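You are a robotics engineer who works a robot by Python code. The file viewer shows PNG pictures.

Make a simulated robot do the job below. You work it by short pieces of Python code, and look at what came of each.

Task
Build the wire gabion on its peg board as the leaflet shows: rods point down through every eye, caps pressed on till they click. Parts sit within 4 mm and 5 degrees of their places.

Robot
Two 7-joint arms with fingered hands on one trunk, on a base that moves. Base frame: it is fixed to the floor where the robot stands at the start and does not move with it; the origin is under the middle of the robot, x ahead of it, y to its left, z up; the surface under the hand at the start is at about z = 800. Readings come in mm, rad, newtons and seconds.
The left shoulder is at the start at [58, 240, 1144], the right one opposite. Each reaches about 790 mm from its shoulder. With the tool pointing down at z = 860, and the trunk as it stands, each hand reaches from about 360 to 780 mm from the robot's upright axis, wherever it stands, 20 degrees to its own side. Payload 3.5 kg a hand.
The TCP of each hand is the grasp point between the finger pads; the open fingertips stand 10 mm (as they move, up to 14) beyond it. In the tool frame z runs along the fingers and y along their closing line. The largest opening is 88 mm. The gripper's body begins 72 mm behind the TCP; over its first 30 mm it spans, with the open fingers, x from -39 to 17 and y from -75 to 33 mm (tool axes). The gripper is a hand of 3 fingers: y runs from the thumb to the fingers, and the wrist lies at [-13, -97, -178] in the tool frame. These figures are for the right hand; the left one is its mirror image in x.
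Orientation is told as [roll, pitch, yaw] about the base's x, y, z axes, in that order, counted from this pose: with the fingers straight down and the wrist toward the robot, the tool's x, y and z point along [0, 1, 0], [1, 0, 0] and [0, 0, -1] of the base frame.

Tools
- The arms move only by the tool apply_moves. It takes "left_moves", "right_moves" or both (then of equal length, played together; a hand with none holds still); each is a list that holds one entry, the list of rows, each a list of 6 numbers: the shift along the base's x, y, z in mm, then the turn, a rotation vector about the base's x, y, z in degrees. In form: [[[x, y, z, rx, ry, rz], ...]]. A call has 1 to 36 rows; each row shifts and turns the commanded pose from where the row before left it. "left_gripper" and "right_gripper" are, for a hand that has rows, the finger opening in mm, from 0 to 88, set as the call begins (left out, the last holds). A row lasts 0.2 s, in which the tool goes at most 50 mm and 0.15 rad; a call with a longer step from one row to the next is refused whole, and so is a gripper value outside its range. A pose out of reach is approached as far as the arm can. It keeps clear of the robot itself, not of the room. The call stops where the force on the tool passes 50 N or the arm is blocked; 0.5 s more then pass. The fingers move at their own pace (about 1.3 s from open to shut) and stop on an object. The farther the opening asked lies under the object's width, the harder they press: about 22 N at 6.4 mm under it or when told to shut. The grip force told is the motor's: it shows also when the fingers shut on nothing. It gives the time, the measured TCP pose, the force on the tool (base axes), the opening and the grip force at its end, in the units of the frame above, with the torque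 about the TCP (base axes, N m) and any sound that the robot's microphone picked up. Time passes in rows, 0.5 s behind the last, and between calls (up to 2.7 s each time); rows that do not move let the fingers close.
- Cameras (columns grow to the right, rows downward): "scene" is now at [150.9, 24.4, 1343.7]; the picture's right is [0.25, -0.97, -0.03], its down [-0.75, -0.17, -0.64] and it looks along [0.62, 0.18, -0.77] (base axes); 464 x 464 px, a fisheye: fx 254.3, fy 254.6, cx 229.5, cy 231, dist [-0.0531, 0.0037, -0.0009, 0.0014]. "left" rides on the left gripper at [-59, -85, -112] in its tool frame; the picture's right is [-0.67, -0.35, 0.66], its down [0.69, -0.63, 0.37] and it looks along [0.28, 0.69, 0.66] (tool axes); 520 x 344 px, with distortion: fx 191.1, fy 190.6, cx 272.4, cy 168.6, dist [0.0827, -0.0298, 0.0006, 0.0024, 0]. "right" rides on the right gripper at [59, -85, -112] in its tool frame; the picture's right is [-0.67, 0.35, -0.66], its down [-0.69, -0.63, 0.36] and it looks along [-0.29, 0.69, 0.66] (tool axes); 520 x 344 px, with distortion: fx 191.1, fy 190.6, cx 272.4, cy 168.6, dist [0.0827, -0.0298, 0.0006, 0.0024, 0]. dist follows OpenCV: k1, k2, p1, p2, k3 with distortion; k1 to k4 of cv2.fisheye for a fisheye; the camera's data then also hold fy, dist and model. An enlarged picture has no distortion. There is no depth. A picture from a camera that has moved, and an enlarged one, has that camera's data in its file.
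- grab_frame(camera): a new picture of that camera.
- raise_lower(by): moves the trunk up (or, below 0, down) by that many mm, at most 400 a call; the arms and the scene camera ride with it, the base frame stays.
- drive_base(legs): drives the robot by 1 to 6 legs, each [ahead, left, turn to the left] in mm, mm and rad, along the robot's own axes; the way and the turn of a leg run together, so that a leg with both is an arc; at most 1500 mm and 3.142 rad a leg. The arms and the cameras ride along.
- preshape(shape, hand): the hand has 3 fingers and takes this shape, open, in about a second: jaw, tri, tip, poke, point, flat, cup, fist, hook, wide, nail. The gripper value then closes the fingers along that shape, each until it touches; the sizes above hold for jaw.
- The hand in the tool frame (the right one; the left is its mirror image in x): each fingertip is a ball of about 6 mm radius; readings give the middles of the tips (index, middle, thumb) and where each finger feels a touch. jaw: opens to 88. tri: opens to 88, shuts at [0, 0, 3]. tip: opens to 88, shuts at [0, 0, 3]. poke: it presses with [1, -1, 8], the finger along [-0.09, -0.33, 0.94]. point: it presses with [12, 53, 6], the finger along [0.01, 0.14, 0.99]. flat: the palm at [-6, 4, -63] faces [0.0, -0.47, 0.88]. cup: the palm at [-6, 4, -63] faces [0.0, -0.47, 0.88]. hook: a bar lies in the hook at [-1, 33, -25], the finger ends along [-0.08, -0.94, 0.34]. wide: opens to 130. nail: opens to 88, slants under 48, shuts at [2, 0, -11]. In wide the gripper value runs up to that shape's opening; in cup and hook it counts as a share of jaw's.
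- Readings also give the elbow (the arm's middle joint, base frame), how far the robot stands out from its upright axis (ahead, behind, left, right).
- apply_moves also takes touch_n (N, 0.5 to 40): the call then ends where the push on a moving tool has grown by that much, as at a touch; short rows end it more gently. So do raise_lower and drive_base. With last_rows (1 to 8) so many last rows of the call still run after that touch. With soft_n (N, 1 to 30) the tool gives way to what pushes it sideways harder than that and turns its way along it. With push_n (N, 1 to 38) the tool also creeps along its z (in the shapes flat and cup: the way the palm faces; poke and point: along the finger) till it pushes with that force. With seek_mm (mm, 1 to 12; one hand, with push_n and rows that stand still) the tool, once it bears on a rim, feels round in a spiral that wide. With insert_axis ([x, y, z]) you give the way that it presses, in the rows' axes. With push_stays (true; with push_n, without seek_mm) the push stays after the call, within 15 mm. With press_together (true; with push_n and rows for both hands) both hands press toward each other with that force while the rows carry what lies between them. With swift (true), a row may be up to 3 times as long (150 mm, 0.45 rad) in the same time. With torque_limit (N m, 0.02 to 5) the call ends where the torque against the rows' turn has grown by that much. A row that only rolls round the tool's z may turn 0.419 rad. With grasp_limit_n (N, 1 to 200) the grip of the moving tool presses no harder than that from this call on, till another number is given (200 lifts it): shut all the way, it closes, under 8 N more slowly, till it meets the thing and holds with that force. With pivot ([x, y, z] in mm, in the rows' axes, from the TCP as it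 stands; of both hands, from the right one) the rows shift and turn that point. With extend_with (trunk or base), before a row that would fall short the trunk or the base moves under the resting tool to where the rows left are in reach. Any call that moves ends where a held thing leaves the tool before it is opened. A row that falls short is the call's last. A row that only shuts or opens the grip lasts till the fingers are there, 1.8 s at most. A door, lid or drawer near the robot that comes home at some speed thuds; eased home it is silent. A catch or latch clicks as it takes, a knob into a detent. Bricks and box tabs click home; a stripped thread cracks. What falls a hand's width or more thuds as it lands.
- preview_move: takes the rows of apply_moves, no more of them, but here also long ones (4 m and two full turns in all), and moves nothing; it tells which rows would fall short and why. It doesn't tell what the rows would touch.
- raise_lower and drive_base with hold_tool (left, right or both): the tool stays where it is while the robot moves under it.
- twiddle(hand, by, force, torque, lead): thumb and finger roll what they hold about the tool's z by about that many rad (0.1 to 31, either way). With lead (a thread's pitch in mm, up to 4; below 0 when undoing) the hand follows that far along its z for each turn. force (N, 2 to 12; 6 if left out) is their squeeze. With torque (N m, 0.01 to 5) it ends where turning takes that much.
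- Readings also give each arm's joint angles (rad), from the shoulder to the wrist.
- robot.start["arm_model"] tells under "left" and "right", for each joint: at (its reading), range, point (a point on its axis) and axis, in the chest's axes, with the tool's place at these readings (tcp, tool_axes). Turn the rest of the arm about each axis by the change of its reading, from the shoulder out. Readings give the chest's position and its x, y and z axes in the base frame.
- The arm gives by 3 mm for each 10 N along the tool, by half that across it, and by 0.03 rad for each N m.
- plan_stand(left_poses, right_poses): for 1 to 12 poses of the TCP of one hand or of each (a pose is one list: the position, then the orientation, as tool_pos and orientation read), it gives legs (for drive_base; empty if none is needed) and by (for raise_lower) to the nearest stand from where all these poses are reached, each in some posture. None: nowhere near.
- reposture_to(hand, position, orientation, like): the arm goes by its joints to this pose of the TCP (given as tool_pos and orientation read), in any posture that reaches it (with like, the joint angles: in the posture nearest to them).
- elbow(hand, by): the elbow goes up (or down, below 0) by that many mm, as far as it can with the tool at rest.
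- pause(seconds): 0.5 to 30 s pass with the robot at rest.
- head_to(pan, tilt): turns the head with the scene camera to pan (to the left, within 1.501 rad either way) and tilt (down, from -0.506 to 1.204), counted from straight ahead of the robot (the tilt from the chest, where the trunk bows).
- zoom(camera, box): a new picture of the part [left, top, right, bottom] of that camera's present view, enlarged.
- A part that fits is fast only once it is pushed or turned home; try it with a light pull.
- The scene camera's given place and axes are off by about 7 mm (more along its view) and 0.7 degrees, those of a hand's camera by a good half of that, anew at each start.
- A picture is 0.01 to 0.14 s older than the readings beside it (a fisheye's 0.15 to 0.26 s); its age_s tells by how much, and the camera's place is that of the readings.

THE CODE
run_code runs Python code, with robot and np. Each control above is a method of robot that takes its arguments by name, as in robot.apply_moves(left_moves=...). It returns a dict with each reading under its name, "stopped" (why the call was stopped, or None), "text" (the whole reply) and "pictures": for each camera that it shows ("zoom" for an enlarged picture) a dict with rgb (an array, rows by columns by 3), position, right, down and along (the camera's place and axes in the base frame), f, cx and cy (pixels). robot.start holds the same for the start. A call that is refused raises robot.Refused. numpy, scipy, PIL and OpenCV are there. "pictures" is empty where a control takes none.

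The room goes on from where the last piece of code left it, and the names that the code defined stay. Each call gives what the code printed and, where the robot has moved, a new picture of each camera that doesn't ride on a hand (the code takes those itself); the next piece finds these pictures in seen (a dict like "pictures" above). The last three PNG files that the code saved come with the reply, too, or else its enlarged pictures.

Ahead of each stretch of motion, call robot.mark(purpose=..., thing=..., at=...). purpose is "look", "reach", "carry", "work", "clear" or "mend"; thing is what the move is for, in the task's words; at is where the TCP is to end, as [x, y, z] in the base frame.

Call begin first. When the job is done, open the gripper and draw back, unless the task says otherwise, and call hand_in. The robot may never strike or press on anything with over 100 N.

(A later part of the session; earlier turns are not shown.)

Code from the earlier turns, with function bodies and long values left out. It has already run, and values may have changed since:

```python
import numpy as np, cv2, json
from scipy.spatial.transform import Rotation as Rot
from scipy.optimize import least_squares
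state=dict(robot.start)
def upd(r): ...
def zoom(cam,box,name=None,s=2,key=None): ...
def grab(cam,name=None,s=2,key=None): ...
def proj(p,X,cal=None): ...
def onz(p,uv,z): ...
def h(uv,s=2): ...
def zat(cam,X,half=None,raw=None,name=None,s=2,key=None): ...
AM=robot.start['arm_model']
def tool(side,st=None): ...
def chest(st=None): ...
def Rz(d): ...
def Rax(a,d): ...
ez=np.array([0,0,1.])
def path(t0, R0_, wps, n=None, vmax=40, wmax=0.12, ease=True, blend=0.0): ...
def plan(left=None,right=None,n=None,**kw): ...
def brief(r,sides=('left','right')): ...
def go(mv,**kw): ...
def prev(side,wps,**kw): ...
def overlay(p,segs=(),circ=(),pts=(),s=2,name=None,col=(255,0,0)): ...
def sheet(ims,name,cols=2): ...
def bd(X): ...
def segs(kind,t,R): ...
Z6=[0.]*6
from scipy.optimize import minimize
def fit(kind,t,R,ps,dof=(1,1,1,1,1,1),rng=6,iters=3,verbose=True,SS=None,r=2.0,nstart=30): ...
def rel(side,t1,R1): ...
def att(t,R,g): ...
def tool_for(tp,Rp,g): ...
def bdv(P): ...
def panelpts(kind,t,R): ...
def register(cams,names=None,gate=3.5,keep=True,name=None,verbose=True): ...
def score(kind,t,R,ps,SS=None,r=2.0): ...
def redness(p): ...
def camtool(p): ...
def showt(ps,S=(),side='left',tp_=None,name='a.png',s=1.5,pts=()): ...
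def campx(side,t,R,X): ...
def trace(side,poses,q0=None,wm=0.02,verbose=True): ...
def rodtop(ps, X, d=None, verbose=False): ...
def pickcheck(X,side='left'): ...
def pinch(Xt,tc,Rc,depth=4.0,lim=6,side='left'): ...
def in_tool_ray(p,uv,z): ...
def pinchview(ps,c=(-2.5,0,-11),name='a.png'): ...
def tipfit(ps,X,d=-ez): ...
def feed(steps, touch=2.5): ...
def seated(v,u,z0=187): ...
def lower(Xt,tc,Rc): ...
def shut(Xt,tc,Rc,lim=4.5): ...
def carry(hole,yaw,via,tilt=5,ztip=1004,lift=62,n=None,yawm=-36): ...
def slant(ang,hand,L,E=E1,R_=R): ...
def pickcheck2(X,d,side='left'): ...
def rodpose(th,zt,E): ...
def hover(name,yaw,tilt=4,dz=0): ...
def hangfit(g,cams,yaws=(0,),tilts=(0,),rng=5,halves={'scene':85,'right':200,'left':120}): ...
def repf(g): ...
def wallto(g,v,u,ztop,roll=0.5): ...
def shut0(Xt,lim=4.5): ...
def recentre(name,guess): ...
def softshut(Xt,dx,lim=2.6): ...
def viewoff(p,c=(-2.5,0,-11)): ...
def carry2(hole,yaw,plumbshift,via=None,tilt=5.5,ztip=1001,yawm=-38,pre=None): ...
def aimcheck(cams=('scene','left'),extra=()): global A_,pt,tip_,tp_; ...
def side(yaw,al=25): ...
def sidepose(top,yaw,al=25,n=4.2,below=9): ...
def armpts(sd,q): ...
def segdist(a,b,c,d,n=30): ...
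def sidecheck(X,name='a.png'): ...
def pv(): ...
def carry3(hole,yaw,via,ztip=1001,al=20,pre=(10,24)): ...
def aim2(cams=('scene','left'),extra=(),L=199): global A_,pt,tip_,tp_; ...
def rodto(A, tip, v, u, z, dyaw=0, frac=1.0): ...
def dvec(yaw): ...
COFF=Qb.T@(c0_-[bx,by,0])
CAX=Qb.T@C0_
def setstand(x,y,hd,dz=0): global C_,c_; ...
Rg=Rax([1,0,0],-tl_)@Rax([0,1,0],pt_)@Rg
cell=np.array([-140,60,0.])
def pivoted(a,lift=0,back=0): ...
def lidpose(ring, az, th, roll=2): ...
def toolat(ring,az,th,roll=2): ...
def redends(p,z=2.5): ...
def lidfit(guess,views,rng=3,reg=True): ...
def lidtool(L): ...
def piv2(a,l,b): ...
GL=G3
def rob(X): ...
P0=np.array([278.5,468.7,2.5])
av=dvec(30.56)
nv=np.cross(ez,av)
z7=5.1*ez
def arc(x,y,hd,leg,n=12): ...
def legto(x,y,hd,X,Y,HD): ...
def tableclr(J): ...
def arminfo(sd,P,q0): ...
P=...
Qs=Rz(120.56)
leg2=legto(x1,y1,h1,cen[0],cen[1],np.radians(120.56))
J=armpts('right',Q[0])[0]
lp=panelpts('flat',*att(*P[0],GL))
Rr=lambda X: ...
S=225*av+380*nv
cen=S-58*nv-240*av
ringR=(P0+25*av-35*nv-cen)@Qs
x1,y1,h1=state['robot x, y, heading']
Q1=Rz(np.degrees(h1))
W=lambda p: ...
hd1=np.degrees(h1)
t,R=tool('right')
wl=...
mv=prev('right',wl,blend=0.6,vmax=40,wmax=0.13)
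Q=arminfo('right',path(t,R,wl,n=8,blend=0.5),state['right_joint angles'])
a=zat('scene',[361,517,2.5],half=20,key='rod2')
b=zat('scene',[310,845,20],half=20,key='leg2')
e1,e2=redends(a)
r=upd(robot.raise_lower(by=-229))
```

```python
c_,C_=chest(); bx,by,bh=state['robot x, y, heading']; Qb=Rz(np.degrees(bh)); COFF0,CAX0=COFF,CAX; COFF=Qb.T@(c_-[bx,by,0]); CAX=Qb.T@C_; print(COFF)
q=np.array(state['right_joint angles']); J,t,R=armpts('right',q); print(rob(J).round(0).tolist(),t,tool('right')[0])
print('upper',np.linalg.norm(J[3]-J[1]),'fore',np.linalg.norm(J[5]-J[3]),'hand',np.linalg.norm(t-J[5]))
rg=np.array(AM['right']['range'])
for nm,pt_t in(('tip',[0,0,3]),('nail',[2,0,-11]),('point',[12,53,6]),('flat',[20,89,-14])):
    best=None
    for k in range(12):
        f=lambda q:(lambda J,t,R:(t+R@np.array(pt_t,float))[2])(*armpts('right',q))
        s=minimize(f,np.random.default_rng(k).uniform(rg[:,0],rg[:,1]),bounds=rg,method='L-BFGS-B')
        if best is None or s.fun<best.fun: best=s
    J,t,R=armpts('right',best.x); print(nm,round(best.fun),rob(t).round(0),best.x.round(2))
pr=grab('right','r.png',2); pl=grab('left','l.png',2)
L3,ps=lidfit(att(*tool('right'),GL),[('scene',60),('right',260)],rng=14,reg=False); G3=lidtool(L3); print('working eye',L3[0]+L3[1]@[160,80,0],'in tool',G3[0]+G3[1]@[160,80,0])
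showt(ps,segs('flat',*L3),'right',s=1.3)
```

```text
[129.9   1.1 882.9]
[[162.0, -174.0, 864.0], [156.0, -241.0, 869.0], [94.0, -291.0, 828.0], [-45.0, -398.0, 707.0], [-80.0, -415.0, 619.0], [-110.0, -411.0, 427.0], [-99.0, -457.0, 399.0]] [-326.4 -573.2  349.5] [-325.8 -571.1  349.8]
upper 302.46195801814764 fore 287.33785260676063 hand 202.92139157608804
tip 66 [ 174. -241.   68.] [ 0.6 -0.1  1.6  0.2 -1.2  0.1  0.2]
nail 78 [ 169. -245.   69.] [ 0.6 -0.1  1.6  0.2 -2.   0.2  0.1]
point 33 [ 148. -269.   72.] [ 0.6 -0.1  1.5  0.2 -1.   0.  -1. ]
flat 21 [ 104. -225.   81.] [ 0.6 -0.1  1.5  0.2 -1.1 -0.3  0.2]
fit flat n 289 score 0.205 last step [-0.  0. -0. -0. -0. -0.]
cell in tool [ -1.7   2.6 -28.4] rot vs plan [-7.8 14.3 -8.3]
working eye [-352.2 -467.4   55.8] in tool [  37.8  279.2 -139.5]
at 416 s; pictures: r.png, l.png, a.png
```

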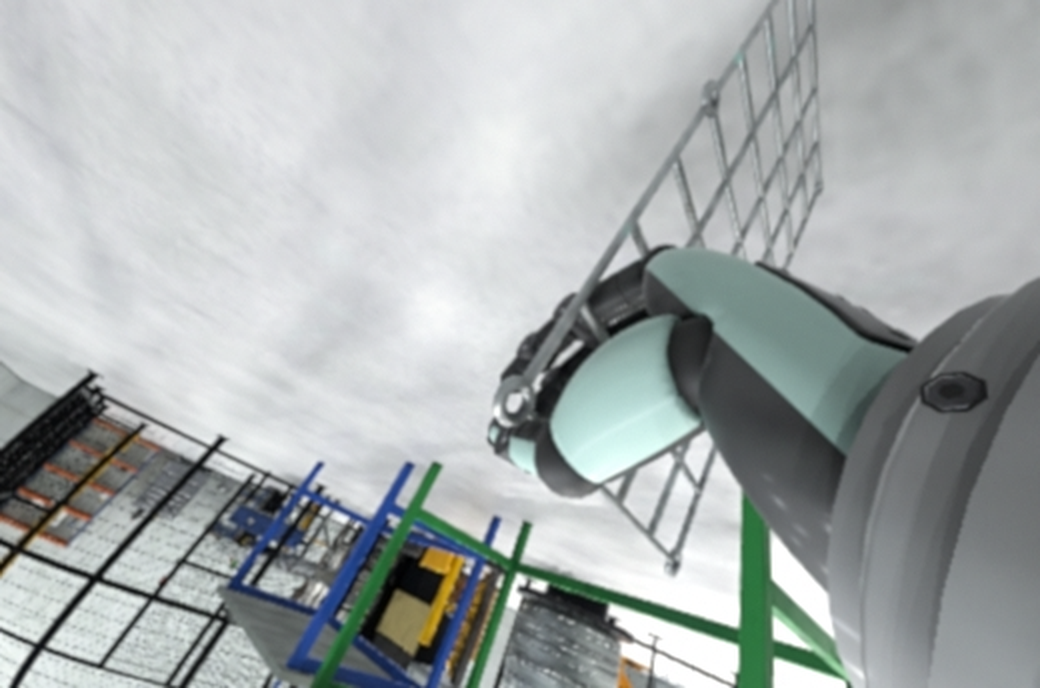

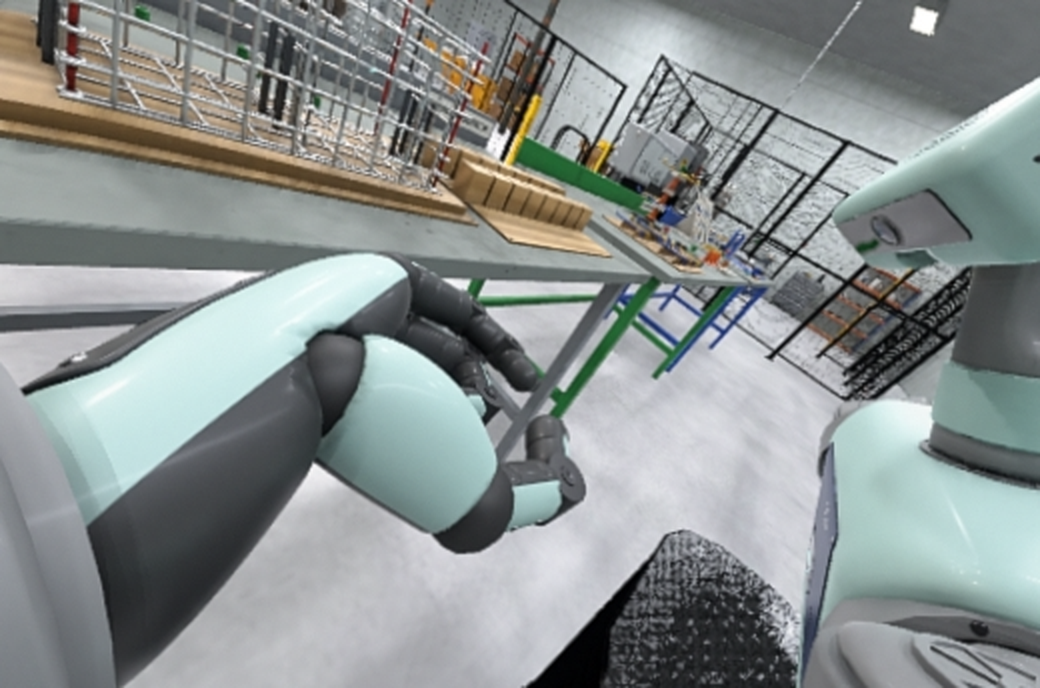

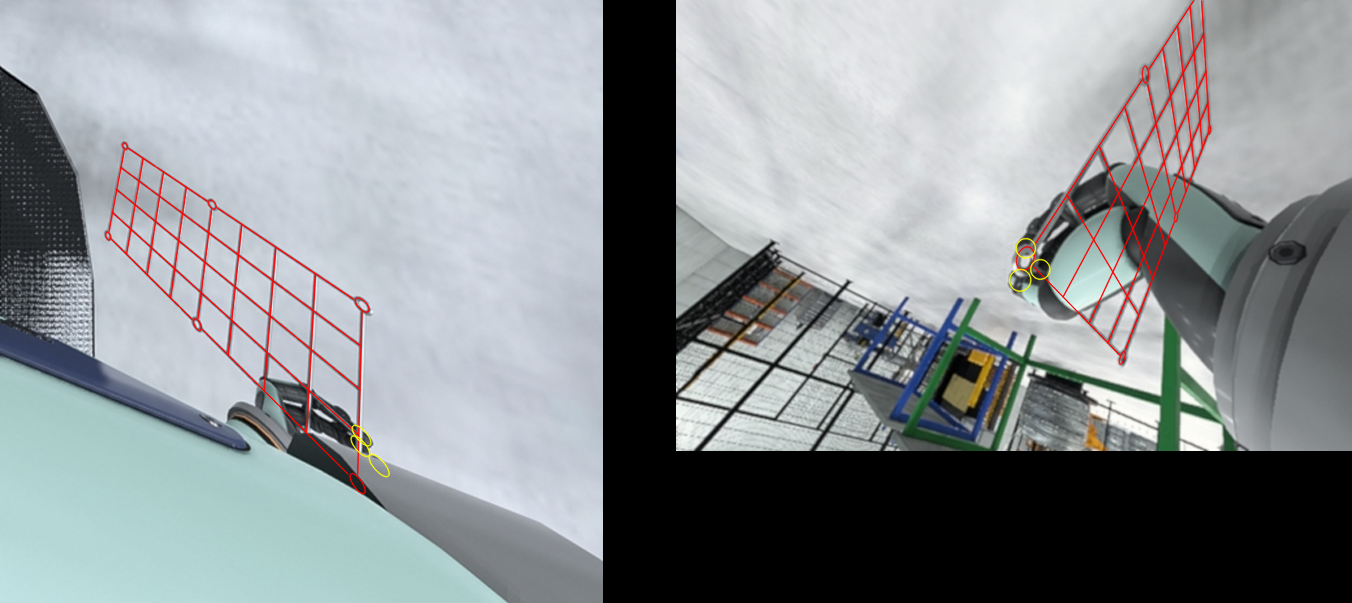

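```python
GL=G3; P0=np.array([279,469.4,2.5])
def tableclr(J):
    pts=np.vstack([np.linspace(J[1],J[3],15),np.linspace(J[3],J[5],15)]); b=bd(pts)
    dv=np.maximum(-234-b[:,0],0); du=np.maximum(b[:,1]-635,0); dz=np.maximum(np.maximum(pts[:,2]-800,768-pts[:,2]),0)
    return round(float(np.sqrt(dv**2+du**2+dz**2).min()))
x1,y1,h1=state['robot x, y, heading']; c_,C_=chest(); Jn=armpts('right',np.array(state['right_joint angles']))[0]; Jr=rob(Jn); lpr=rob(panelpts('flat',*L3))
S=235*av+440*nv; cen=S-156*nv-241*av; print(cen)
setstand(cen[0],cen[1],120.56,0)
P=[toolat(P0+25*av-30*nv+z7+30*ez,30.5,12),toolat(P0+25*av-12*nv+z7,30.5,12),toolat(P0+25*av+120*nv+z7,30.5,12),toolat(P0+25*av+250*nv+z7,30.5,12),toolat(P0+25*av+320*nv+z7,30.5,12),toolat(P0+205*av+90*nv+z7,30.5,0),toolat(P0-25*av+320*nv+z7,30.5,20),toolat(P0+20*av+320*nv+z7+100*ez,30.5,20),toolat(P0+70*av+320*nv+z7+70*ez,30.5,0),toolat(P0+20*av+320*nv+z7+200*ez,30.5,-10)]
Q=arminfo('right',P,state['right_joint angles'])
Qs=Rz(120.56); print('ring in robot frame',(P0+25*av-30*nv-cen)@Qs)
leg2=legto(x1,y1,h1,cen[0],cen[1],np.radians(120.56)); print(leg2)
for x,y,hd in arc(x1,y1,h1,leg2,8):
    T_=lambda X:np.array(X)@Rz(np.degrees(hd)).T+[x,y,0]
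    print(round(x),round(y),round(np.degrees(hd)),'table',tableclr(T_(Jr)),'lid v',bd(T_(lpr))[:,0].max().round(),'head v',bd(T_([390,0,1000]))[0].round())
c_,C_=chest(); print(state['stands out'])
```

```text
[-149.6  241.5    0. ]
    [384. 516. 339.] [-0.29, 0.59, -0.68, 0.84, -0.91, -1.39, 0.8] m 0.80 el [201. 419. 680.] wr [263. 367. 405.] err 0.0 table 132
    [375. 531. 309.] [-0.16, 0.52, -0.71, 0.63, -0.93, -1.35, 0.85] m 0.59 el [172. 432. 646.] wr [254. 383. 375.] err 0.0 table 175
    [308. 645. 309.] [-0.12, 0.69, -0.63, 1.07, -0.69, -1.32, 0.39] m 1.03 el [198. 477. 661.] wr [187. 496. 374.] err 0.1 table 144
    [242. 757. 309.] [0.06, 0.75, -0.59, 1.18, -0.49, -1.29, 0.09] m 1.14 el [182. 532. 645.] wr [121. 608. 375.] err 0.1 table 163
    [207. 817. 309.] [0.2, 0.75, -0.58, 1.14, -0.41, -1.26, -0.05] m 1.10 el [161. 565. 632.] wr [ 85. 669. 375.] err 0.1 table 184
    [423. 678. 321.] [0.17, 0.6, -0.91, 0.22, -0.76, -1.12, 0.81] m 0.19 el [138. 519. 609.] wr [287. 530. 364.] err 4.1 table 214
    [199. 813. 293.] [0.28, 0.88, -0.83, 1.2, -0.21, -1.24, 0.09] m 1.16 el [168. 599. 650.] wr [ 87. 669. 383.] err 0.1 table 165
    [238. 835. 393.] [0.08, 1.23, -0.71, 1.61, -0.02, -1.31, 0.07] m 0.91 el [227. 621. 743.] wr [126. 692. 484.] err 0.0 table 60
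    [190. 807. 391.] [0.16, 0.91, -0.7, 1.46, -0.14, -1.77, 0.04] m 1.06 el [189. 581. 664.] wr [ 60. 654. 418.] err 0.1 table 141
    [ 99. 754. 520.] [-0.04, 0.77, -0.49, 2.01, -0.21, -2.27, -0.22] m 0.50 el [200. 515. 661.] wr [-32. 600. 514.] err 0.0 table 140
ring in robot frame [ -51.7 -509.9    2.5]
[304.76900320186286, -39.87247522750349, 2.011168946204364]
-296 29 5 table 476 lid v -801.0 head v -472.0
-258 32 20 table 384 lid v -619.0 head v -446.0
-222 45 34 table 307 lid v -446.0 head v -445.0
-190 66 49 table 249 lid v -299.0 head v -470.0
-164 95 63 table 186 lid v -185.0 head v -517.0
-147 129 77 table 122 lid v -113.0 head v -585.0
-138 166 92 table 89 lid v -87.0 head v -670.0
-139 205 106 table 84 lid v -107.0 head v -765.0
-150 242 121 table 105 lid v -137.0 head v -865.0
[425.0, 252.0, 546.0, 608.0]
at 416 s; pictures: none, as the robot has not moved
```

```python
robot.mark(purpose='mend',thing='fallen rod',at=[float(x) for x in P[0][0]])
r=upd(robot.drive_base(legs=[leg2])); brief(r); state['stand']=4; print(state['robot x, y, heading'])
r=upd(robot.head_to(pan=-1.0,tilt=0.75)); print(state['head pan, tilt'])
c_,C_=chest(); s_=grab('scene','s.png',2); print(s_['position'],s_['along'])
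print(proj(s_,[P0,P0+200*av,[299,825,0],P0+320*nv]))
```

```text
stopped: None clock 421.1
left [-555.4, 424.3, 894.3] [-75.06, -0.52, 94.42] F [0.4, -0.9, -0.7] M [0.02, -0.01, 0.02] w 13.9 g 0.1 q [1.644, 2.569, -1.384, 2.32, -0.106, 1.395, 2.278] elb [-594.8, 68.4, 1017.7]
right [415.5, 462.3, 348.8] [-131.89, 80.79, 85.54] F [0.1, 0.2, -3.1] M [-0.04, -0.19, -0.01] w 14.7 g 22.0 q [-0.393, 0.62, -0.625, 0.997, -0.752, -1.297, 0.67] elb [221.7, 399.7, 707.2]
  > right_touch: [[7.5, 20.9, -37.0], [-11.1, 25.0, -29.7], [0.7, -20.1, -21.8]]
  > cut short: leg 1
[-143.5, 244.7, 2.094]
[-0.998, 0.75]
[-227.1  535.4 1029.9] [ 0.5  0.3 -0.8]
[[228.5 326.9]
 [250.4 295.1]
 [204.3 254.1]
 [174.1 279.2]]
at 423 s; pictures: scene, s.png
```

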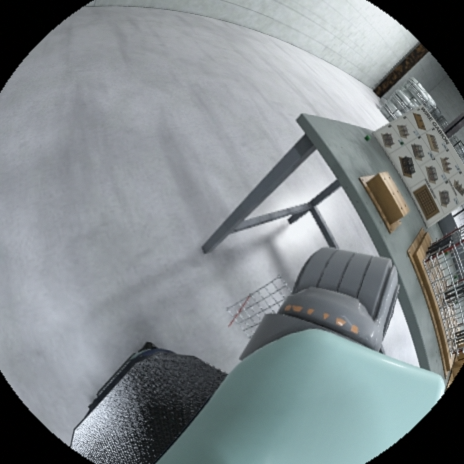

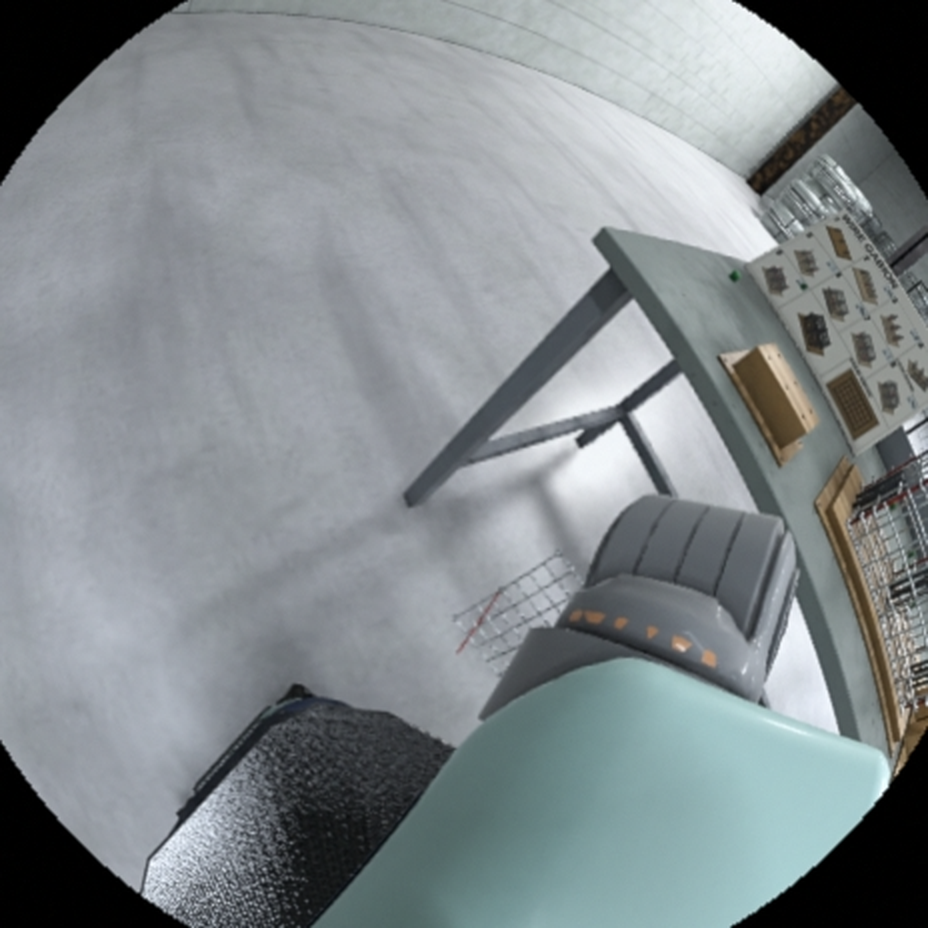

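```python
WE=np.array([160,80,0.]); OE=np.array([160,-80,0.])
def floorlook(rodc=None,rng=6,fitlid=True,half=18):
    global GL,LW,RP,RE
    t,R=tool('right'); Lg=att(t,R,GL); ring=Lg[0]+Lg[1]@WE
    ps=[zat('scene',Lg[0]+Lg[1]@[60,0,0],half=38),zat('scene',Lg[0]+Lg[1]@[130,20,0],half=22),zoom('right',[250,0,460,140]),zoom('right',[200,60,440,300])]
    if fitlid:
        LW=fit('flat',*Lg,ps,rng=rng,verbose=False); GL=rel('right',*LW)
    rot=np.degrees(Rot.from_matrix(GL[1]@Rg.T).as_rotvec()).round(1)
    ring=LW[0]+LW[1]@WE; oe=LW[0]+LW[1]@OE; nrm=np.cross(LW[1][:,0],LW[1][:,1]); nrm*=np.sign(nrm@av)
    print('eye',ring,'other',oe,'az %.1f th %.1f'%(np.degrees(np.arctan2(nrm[1],nrm[0])),-np.degrees(np.arcsin(nrm[2]))),'grip rot',rot,'score %.2f'%score('flat',*LW,ps))
    a=zat('scene',(RP+RE)/2 if rodc is None else rodc,half=half+6)
    m=redness(a)>0.16; yy,xx=np.nonzero(m); X=onz(a,np.c_[xx,yy].astype(float),2.5); c=X.mean(0); u=np.linalg.svd(X-c,full_matrices=False)[2][0]
    for _ in range(3):
        dd=np.abs((X-c)@np.cross(ez,u)); k=dd<max(4,np.percentile(dd,80)); c=X[k].mean(0); u=np.linalg.svd(X[k]-c,full_matrices=False)[2][0]
    u*=np.sign(u@av); s=(X[k]-c)@u; RP,RE=c+u*s.min(),c+u*s.max()
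    print('rod',RP,RE,'len %.1f dir %.2f'%(s.max()-s.min(),np.degrees(np.arctan2(u[1],u[0]))),'eye - point: a %.1f n %.1f z %.1f'%((ring-RP)@u,(ring-RP)@np.cross(ez,u),ring[2]))
    z=zat('scene',ring,half=8)
    sheet([overlay(ps[1],segs('flat',*LW),s=1.4),overlay(z,s=1.4,pts=[ring,RP]),overlay(a,s=1.4,pts=[RP,RE]),overlay(ps[2],segs('flat',*LW),s=1.25)],'a.png'); return ps
RP,RE=P0,P0+200*av
ps=floorlook(rng=10)
b=zat('scene',[305,840,10],half=12,key='leg3'); overlay(b,s=2,pts=[[299,825,0],[295,864,0],[336,828,0]],name='b.png')
```

```text
eye [328.5 393.2  55.1] other [282.7 546.3  48.7] az 16.1 th 15.0 grip rot [-8.5 15.2 -7.9] score 0.25
rod [278.8 468.6   2.5] [445.  566.6   2.5] len 193.0 dir 30.53 eye - point: a 4.6 n -90.2 z 55.1
at 423 s; pictures: a.png, b.png
```

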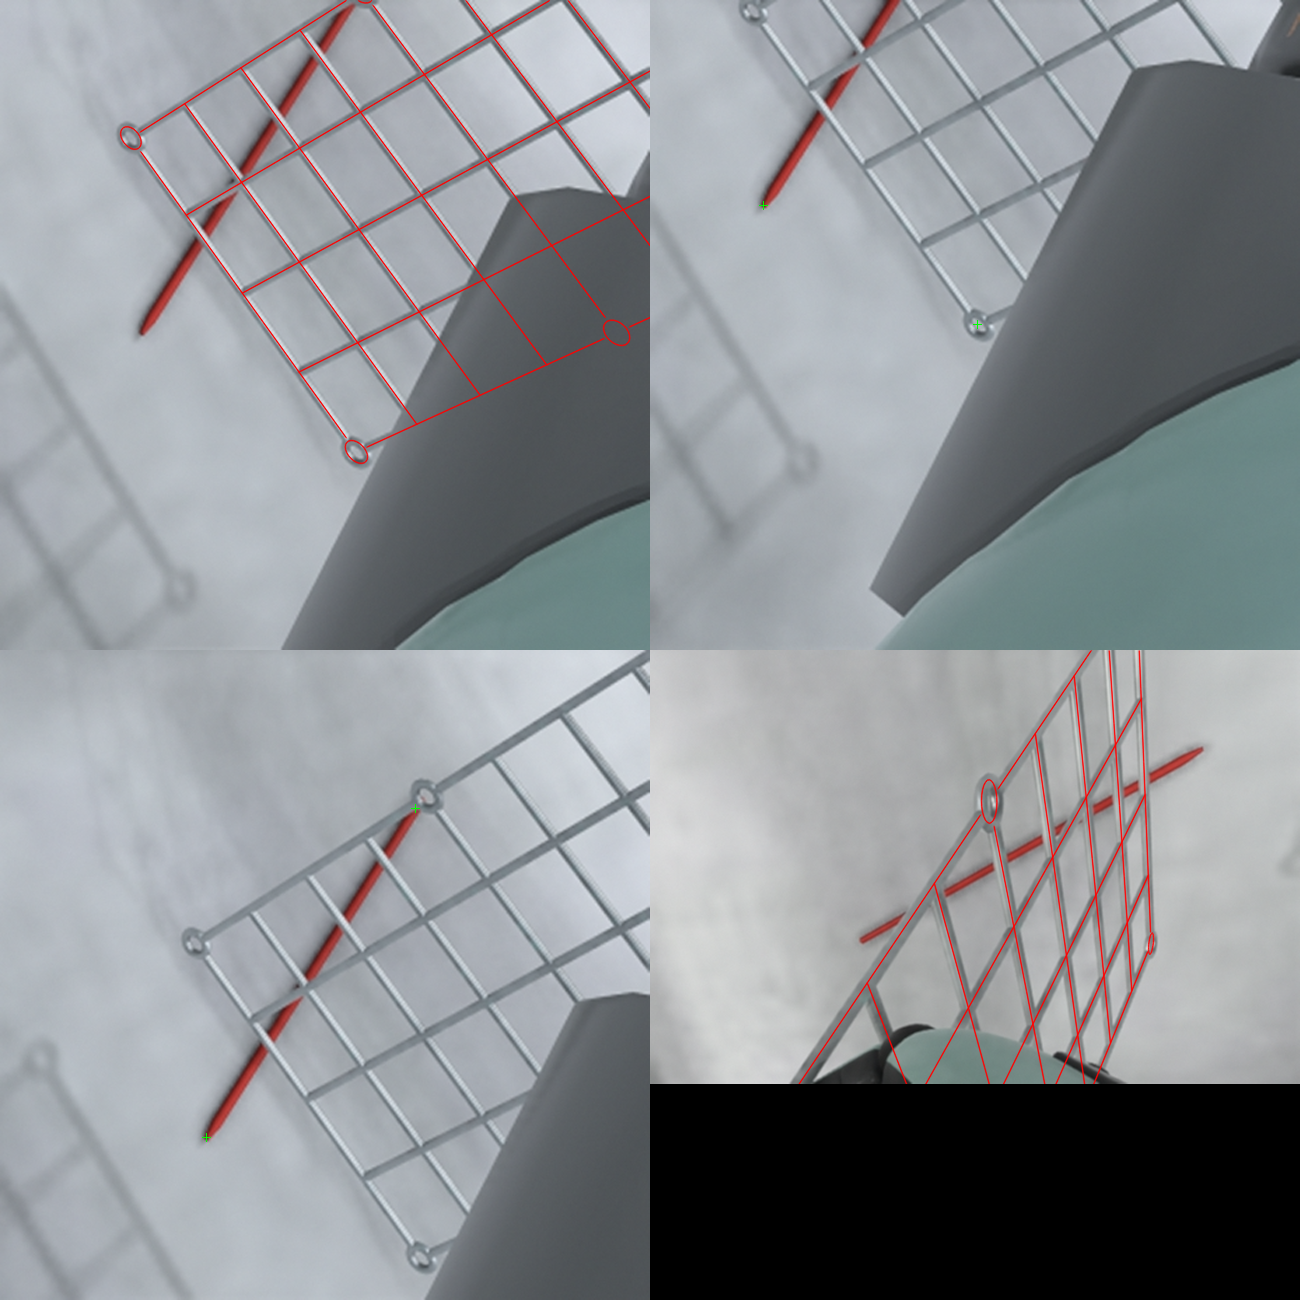

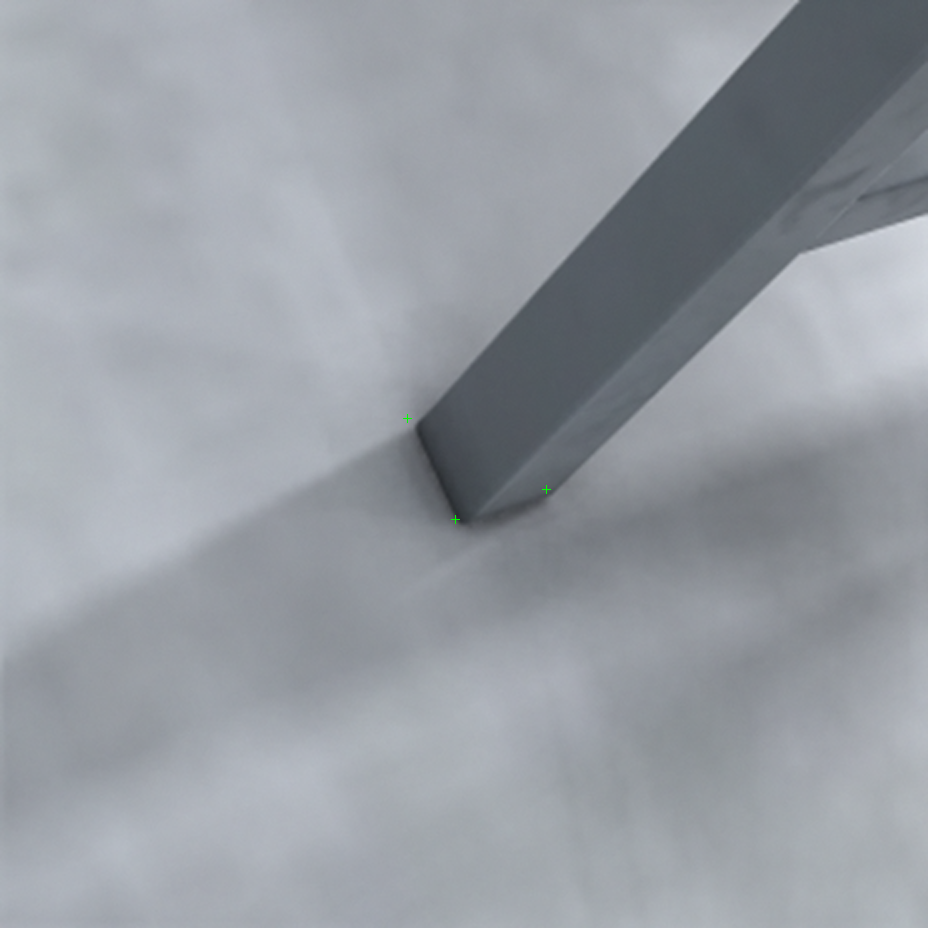

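```python
K=onz(b,h([[464,523],[416,426],[551,496]],2),0); print(K,np.linalg.norm(K[0]-K[1]),np.linalg.norm(K[0]-K[2]))
av=dvec(30.54); nv=np.cross(ez,av)
print('a: flat end',RP@av+199.3,'K1',K[0]@av,'K2',K[1]@av,' n: rod',RP@nv,'K1',K[0]@nv,'K2',K[1]@nv)
```

```text
[[301.5 823.2   0. ]
 [297.  860.8   0. ]
 [336.8 825.4   0. ]] 37.852179377782235 35.35301880930644
a: flat end 677.4778340510259 K1 677.9803743486452 K2 693.1911886314526  n: rod 261.90152321318135 K1 555.801778456647 K2 590.4632644678056
at 423 s; pictures: none, as the robot has not moved
```

```python
q0=np.array(state['right_joint angles']); J,_,_=armpts('right',q0); Sh=J[1]; print('shoulder a,n',Sh@av,Sh@nv,Sh[2])
Kc=np.array([(K[1]+K[2])/2]); 
def lidpose2(ring,az,th,roll=2,eye=WE):
    t_,R_=lidpose([0,0,0],az,th,roll); return np.array(ring,float)-R_@eye,R_
for eye,nm,roll in((WE,'W',3),(OE,'O',-3)):
  for s in(0,60,120,180,240):
    out=[]
    for az in(-10,10,30,50,70):
        best=None
        for th in(-15,-10,-5,0,5,10):
            L=lidpose2(RP+210*av+s*nv+z7,az,th,roll,eye); t,R=tool_for(*L,GL); w_=t+R@[-13,-97,-178]; d=np.linalg.norm(w_-Sh)
            pts=panelpts('flat',*L); cl=np.min(np.linalg.norm(pts[:,:2]-Kc[:,:2],axis=1))-25
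            if best is None or d<best[0]: best=(round(d),th,round(cl))
        out.append((az,)+best)
    print(nm,s,out)
```

```text
shoulder a,n 242.05343219356274 432.18456917272783 869.843383181776
W 0 [(-10, 606, 0, 176), (10, 613, -5, 129), (30, 636, 0, 114), (50, 669, 5, 133), (70, 700, 10, 140)]
W 60 [(-10, 599, 0, 126), (10, 600, 0, 74), (30, 617, 0, 54), (50, 647, 0, 86), (70, 679, 10, 87)]
W 120 [(-10, 597, 5, 85), (10, 593, 0, 28), (30, 604, 0, -4), (50, 629, 0, 49), (70, 661, 5, 73)]
W 180 [(-10, 599, 5, 46), (10, 591, 0, 6), (30, 597, 0, -13), (50, 617, 0, 28), (70, 647, 5, 36)]
W 240 [(-10, 608, 5, 8), (10, 596, 0, -15), (30, 595, 0, -12), (50, 610, 0, 9), (70, 638, 0, 25)]
O 0 [(-10, 586, 0, 261), (10, 626, -5, 250), (30, 680, 0, 256), (50, 736, 5, 248), (70, 782, 10, 226)]
O 60 [(-10, 569, 0, 201), (10, 603, 0, 198), (30, 651, 0, 196), (50, 706, 0, 198), (70, 755, 10, 166)]
O 120 [(-10, 557, 0, 141), (10, 584, 0, 138), (30, 627, 0, 137), (50, 679, 0, 139), (70, 731, 5, 124)]
O 180 [(-10, 550, 5, 94), (10, 570, 0, 78), (30, 608, 0, 77), (50, 657, 0, 79), (70, 710, 5, 64)]
O 240 [(-10, 549, 5, 35), (10, 563, 0, 18), (30, 594, 0, 18), (50, 640, 0, 22), (70, 693, 0, 29)]
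at 423 s; pictures: none, as the robot has not moved
```

```python
def lidto(ring,az,th,roll=3,eye=WE): return tool_for(*lidpose2(ring,az,th,roll,eye),GL)
ring0=RP*[1,1,0]+92*av-22*nv
t1,R1=lidto(ring0+19*ez,30.5,8,5); t,R=tool('right')
robot.mark(purpose='mend',thing='fallen rod',at=[float(x) for x in t1+260*nv-11*ez])
mv=prev('right',[(t1+16*ez,R1),(t1,R1)],blend=0.4,vmax=30,wmax=0.07); arminfo('right',[(t1,R1),(t1-12*ez,R1),(t1-12*ez+270*nv,R1)],state['right_joint angles'])
```

```text
6 right hand would fall short: row 6 (row 6: the arm is stretched; short by 9.0 mm and 0.0 rad; no clear posture reaches the last pose from here; it does with the base -71.0 mm ahead and -71.0 to the left; it does with the tool turned by [0.017, 0.175, -0.489] rad about the base axes; with extend_with the robot looks for a place from which the rows are in reach)
right fingertips at the last pose, as now bent (base frame): [[430.0, 531.0, 318.0], [418.0, 538.0, 325.0], [426.0, 527.0, 337.0]]
    [425. 532. 326.] [-0.04, 0.46, -0.79, 0.25, -0.95, -1.35, 1.1] m 0.22 el [154. 439. 620.] wr [299. 382. 379.] err 1.6 table 201
    [425. 532. 314.] [-0.01, 0.44, -0.83, 0.2, -0.95, -1.29, 1.11] m 0.17 el [146. 442. 614.] wr [295. 386. 376.] err 3.8 table 210
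    [288. 764. 314.] [0.14, 0.77, -0.69, 0.99, -0.53, -1.32, 0.27] m 0.95 el [184. 544. 640.] wr [165. 610. 361.] err 0.1 table 163
at 423 s; pictures: scene
```

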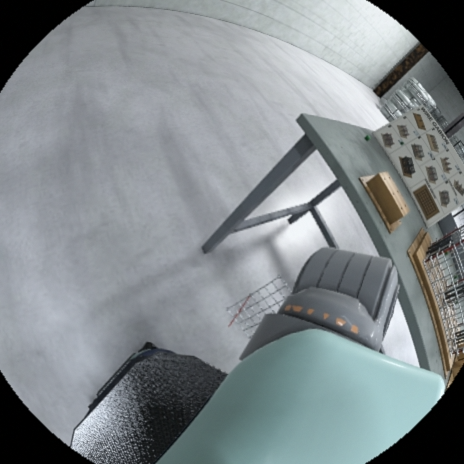

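```python
ring0=RP*[1,1,0]+82*av-20*nv
for az,th in((5,8),(0,10),(-10,10)):
    t1,R1=lidto(ring0+18*ez,az,th,5); print(az,th,np.linalg.norm(t1-11*ez+R1@[-13,-97,-178]-Sh).round(),robot.preview_move(**plan(right=[(t1+16*ez,R1),(t1-11*ez,R1)]))['text'][:60])
t1,R1=lidto(ring0+18*ez,0,10,5)
mv=plan(right=[(t1+16*ez,R1),(t1,R1)],blend=0.4,vmax=30,wmax=0.07); pvw=robot.preview_move(**mv)['text']
if pvw.startswith('every'):
    mv['right_moves'][0]+=[Z6]; r=go(mv); ps=floorlook()
```

```text
5 8 576.0 every row is in reach
right fingertips at the last pose, as 
0 10 574.0 every row is in reach
right fingertips at the last pose, as 
-10 10 567.0 every row is in reach
right fingertips at the last pose, as 
stopped: None clock 425.7
right [437.4, 494.0, 321.3] [-138.94, 72.02, 60.96] F [-0.5, 0.1, -2.3] M [-0.11, -0.29, -0.03] w 1.0 g 22.7 q [-0.201, 0.543, -0.459, 0.796, -0.541, -1.234, 0.599] elb [189.9, 427.0, 660.1]
  > right_touch: [[8.1, 17.6, -60.5], [-8.7, 20.7, -59.2], [2.3, -19.9, -37.7]]
  > right joints allow a turn about the tool's z of: [0.349, -1.047]
eye [336.6 489.2  44.5] other [362.9 646.2  28.6] az -11.0 th 14.2 grip rot [-14.5  23.5 -18. ] score 0.04
rod [278.2 468.7   2.5] [450.1 570.2   2.5] len 199.7 dir 30.57 eye - point: a 60.7 n -12.0 z 44.5
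at 426 s; pictures: scene, a.png
```

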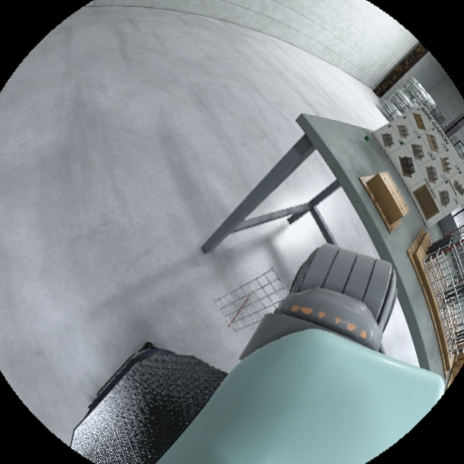

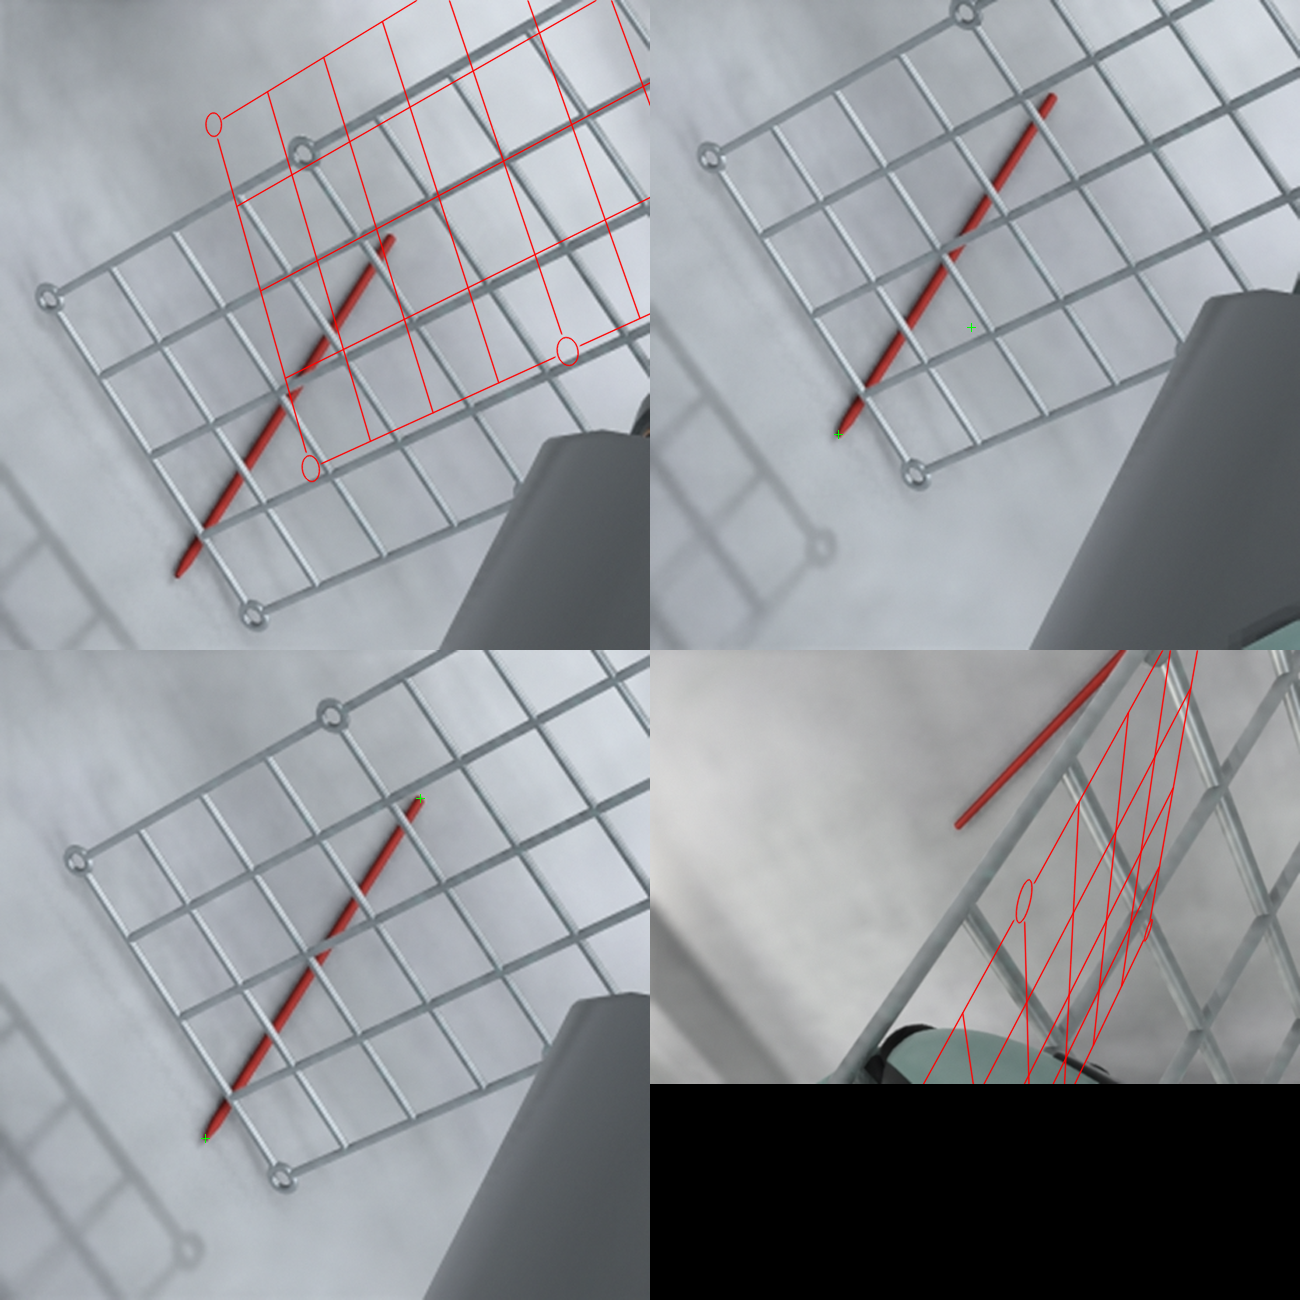

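```python
t,R=tool('right'); tc,Rc=camtool(ps[2])
obs=[(ps[1],h((255,615),1.4),WE),(ps[1],h((50,298),1.4),OE),(ps[1],h((303,152),1.4),np.array([0,-80,0.])),(ps[2],h((1157-650,655-650),1.25),np.array([0,80,0.]))]
R0g=Rax([1,0,0],-29)@np.c_[[0,1,0],[1,0,0],[0,0,-1]]
def res(x):
    Rl=R@Rot.from_rotvec(x[3:]).as_matrix()@R0g; tl=t+R@(np.array([-1,0,-48])+x[:3])-Rl@cell
    return np.r_[np.concatenate([(proj(p,tl+Rl@X)[0]-u)*0.5 for p,u,X in obs]),x[:3]/3]
s=least_squares(res,np.zeros(6)); x=s.x; print(x[:3],np.degrees(x[3:]),s.fun.round(1))
Rl=R@Rot.from_rotvec(x[3:]).as_matrix()@R0g; GL=rel('right',t+R@(np.array([-1,0,-48])+x[:3])-Rl@cell,Rl)
ps=floorlook(rng=3); print('cell',GL[0]+GL[1]@cell,'eye in tool',GL[0]+GL[1]@WE,state['right_fingertips']); pr=grab('right','r.png',2)
```

```text
[-7.  -6.3  1.8] [ -5.4   2.7 -10.5] [ 0.6 -0.4 -1.5  0.1 -0.1 -2.  -0.7 -1.3 -2.3 -2.1  0.6]
eye [291.9 442.8  30.7] other [249.1 596.9  36.3] az 16.3 th 20.6 grip rot [-22.   -0.2  -7.7] score 0.34
rod [278.2 468.7   2.5] [450.1 570.2   2.5] len 199.7 dir 30.57 eye - point: a -1.4 n -29.3 z 30.7
cell [ -2.8  -1.8 -49.3] eye in tool [  53.8  240.8 -217.7] [[8.5, -1.6, 2.2], [-8.2, -9.1, -0.9], [0.8, -4.9, -1.0]]
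at 426 s; pictures: a.png, r.png
```

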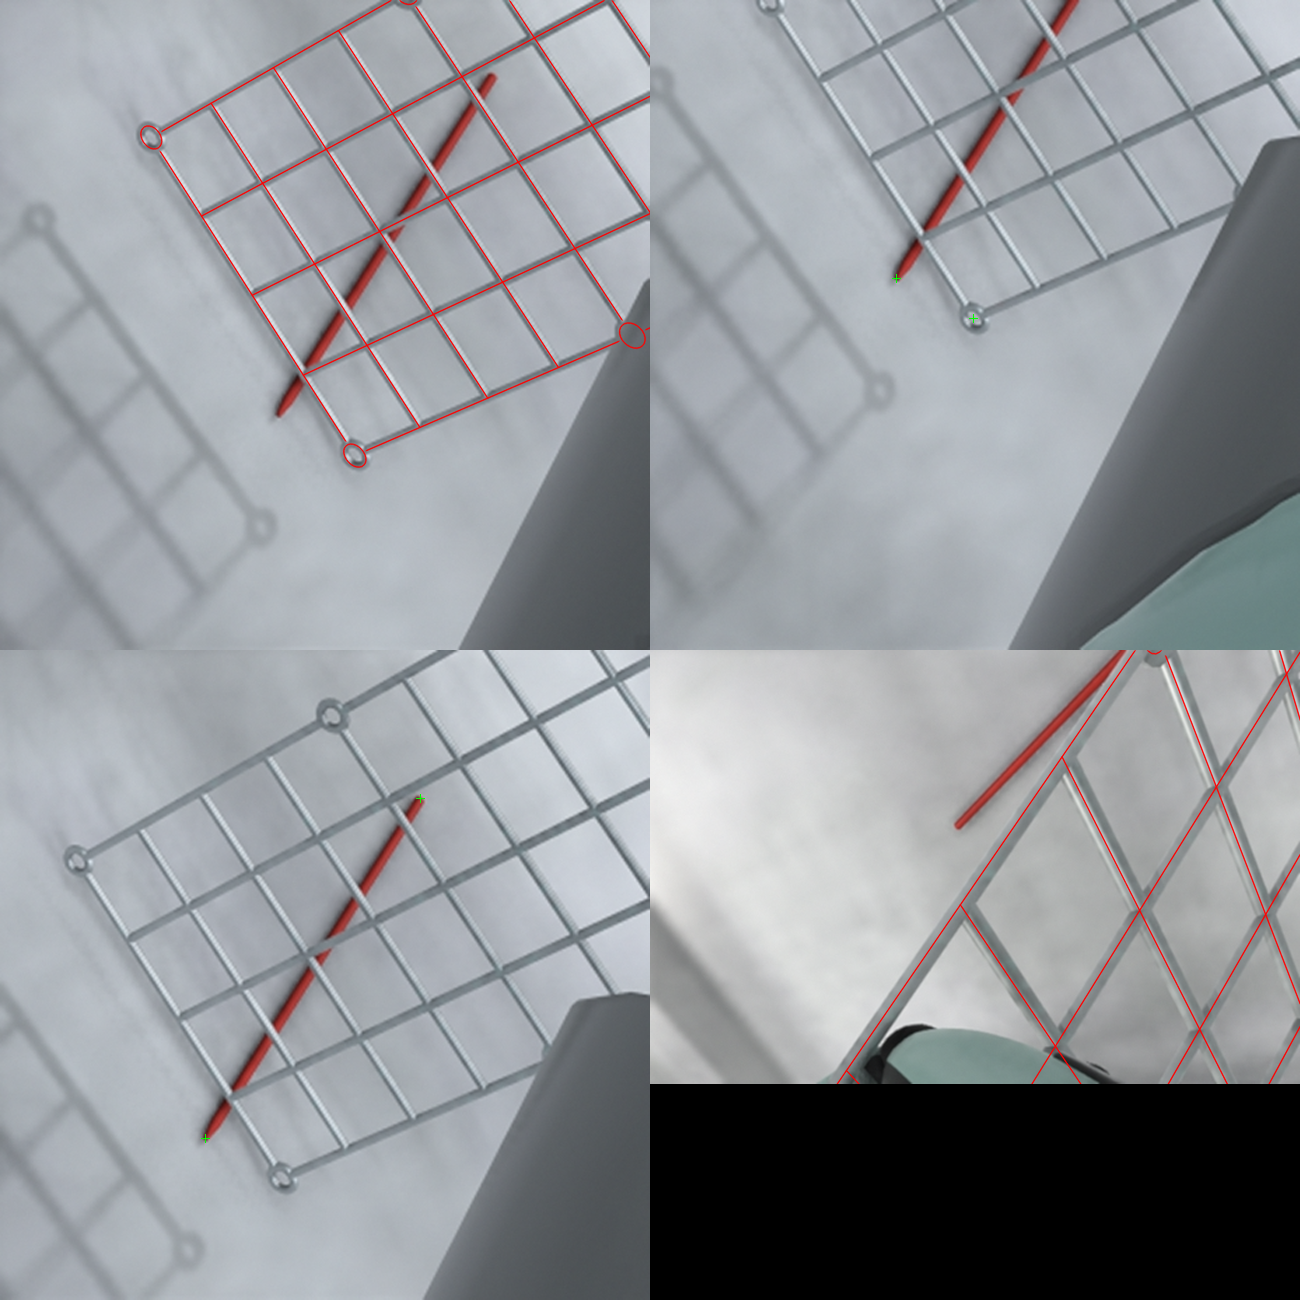

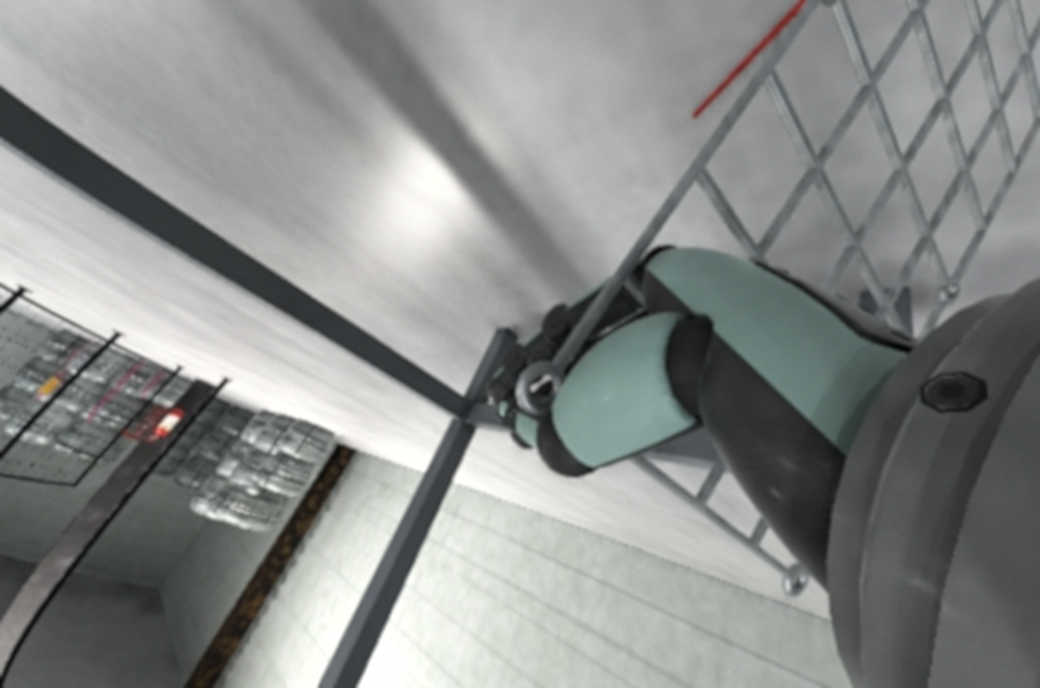

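```python
ring0=RP*[1,1,0]+40*av-20*nv
for az,th in((15,12),(5,12),(5,16),(-5,14)):
    t1,R1=lidto(ring0+16*ez,az,th,4); print(az,th,np.linalg.norm(t1-9*ez+R1@[-13,-97,-178]-Sh).round(),robot.preview_move(**plan(right=[(t1+10*ez,R1),(t1-9*ez,R1)]))['text'][:60])
t1,R1=lidto(ring0+16*ez,5,14,4)
mv=plan(right=[(t1+8*ez,R1),(t1,R1)],blend=0.4,vmax=25,wmax=0.05); pvw=robot.preview_move(**mv)['text']; print(pvw)
if pvw.startswith('every'):
    mv['right_moves'][0]+=[Z6]; r=go(mv); ps=floorlook()
```

```text
15 12 588.0 every row is in reach
right fingertips at the last pose, as 
5 12 585.0 every row is in reach
right fingertips at the last pose, as 
5 16 590.0 every row is in reach
right fingertips at the last pose, as 
-5 14 584.0 every row is in reach
right fingertips at the last pose, as 
every row is in reach
right fingertips at the last pose, as now bent (base frame): [[445.0, 472.0, 323.0], [436.0, 486.0, 333.0], [439.0, 478.0, 326.0]]
stopped: None clock 427.6
right [441.6, 481.3, 323.8] [-147.08, 66.0, 41.42] F [0.6, 0.0, -2.3] M [-0.2, -0.22, 0.01] w 1.2 g 22.1 q [-0.105, 0.475, -0.339, 0.658, -0.408, -1.288, 0.552] elb [169.8, 437.3, 633.8]
  > right_touch: [[8.0, 17.8, -60.0], [-8.9, 20.7, -58.8], [2.2, -19.6, -37.6]]
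  > right joints allow a turn about the tool's z of: [0.349, -0.698]
eye [322.8 467.6  17.9] other [307.7 626.6  27.5] az 6.3 th 14.1 grip rot [-22.2  -1.7  -7.8] score 0.30
rod [278.2 468.7   2.5] [450.1 570.3   2.5] len 199.7 dir 30.58 eye - point: a 37.8 n -23.6 z 17.9
at 428 s; pictures: scene, a.png
```

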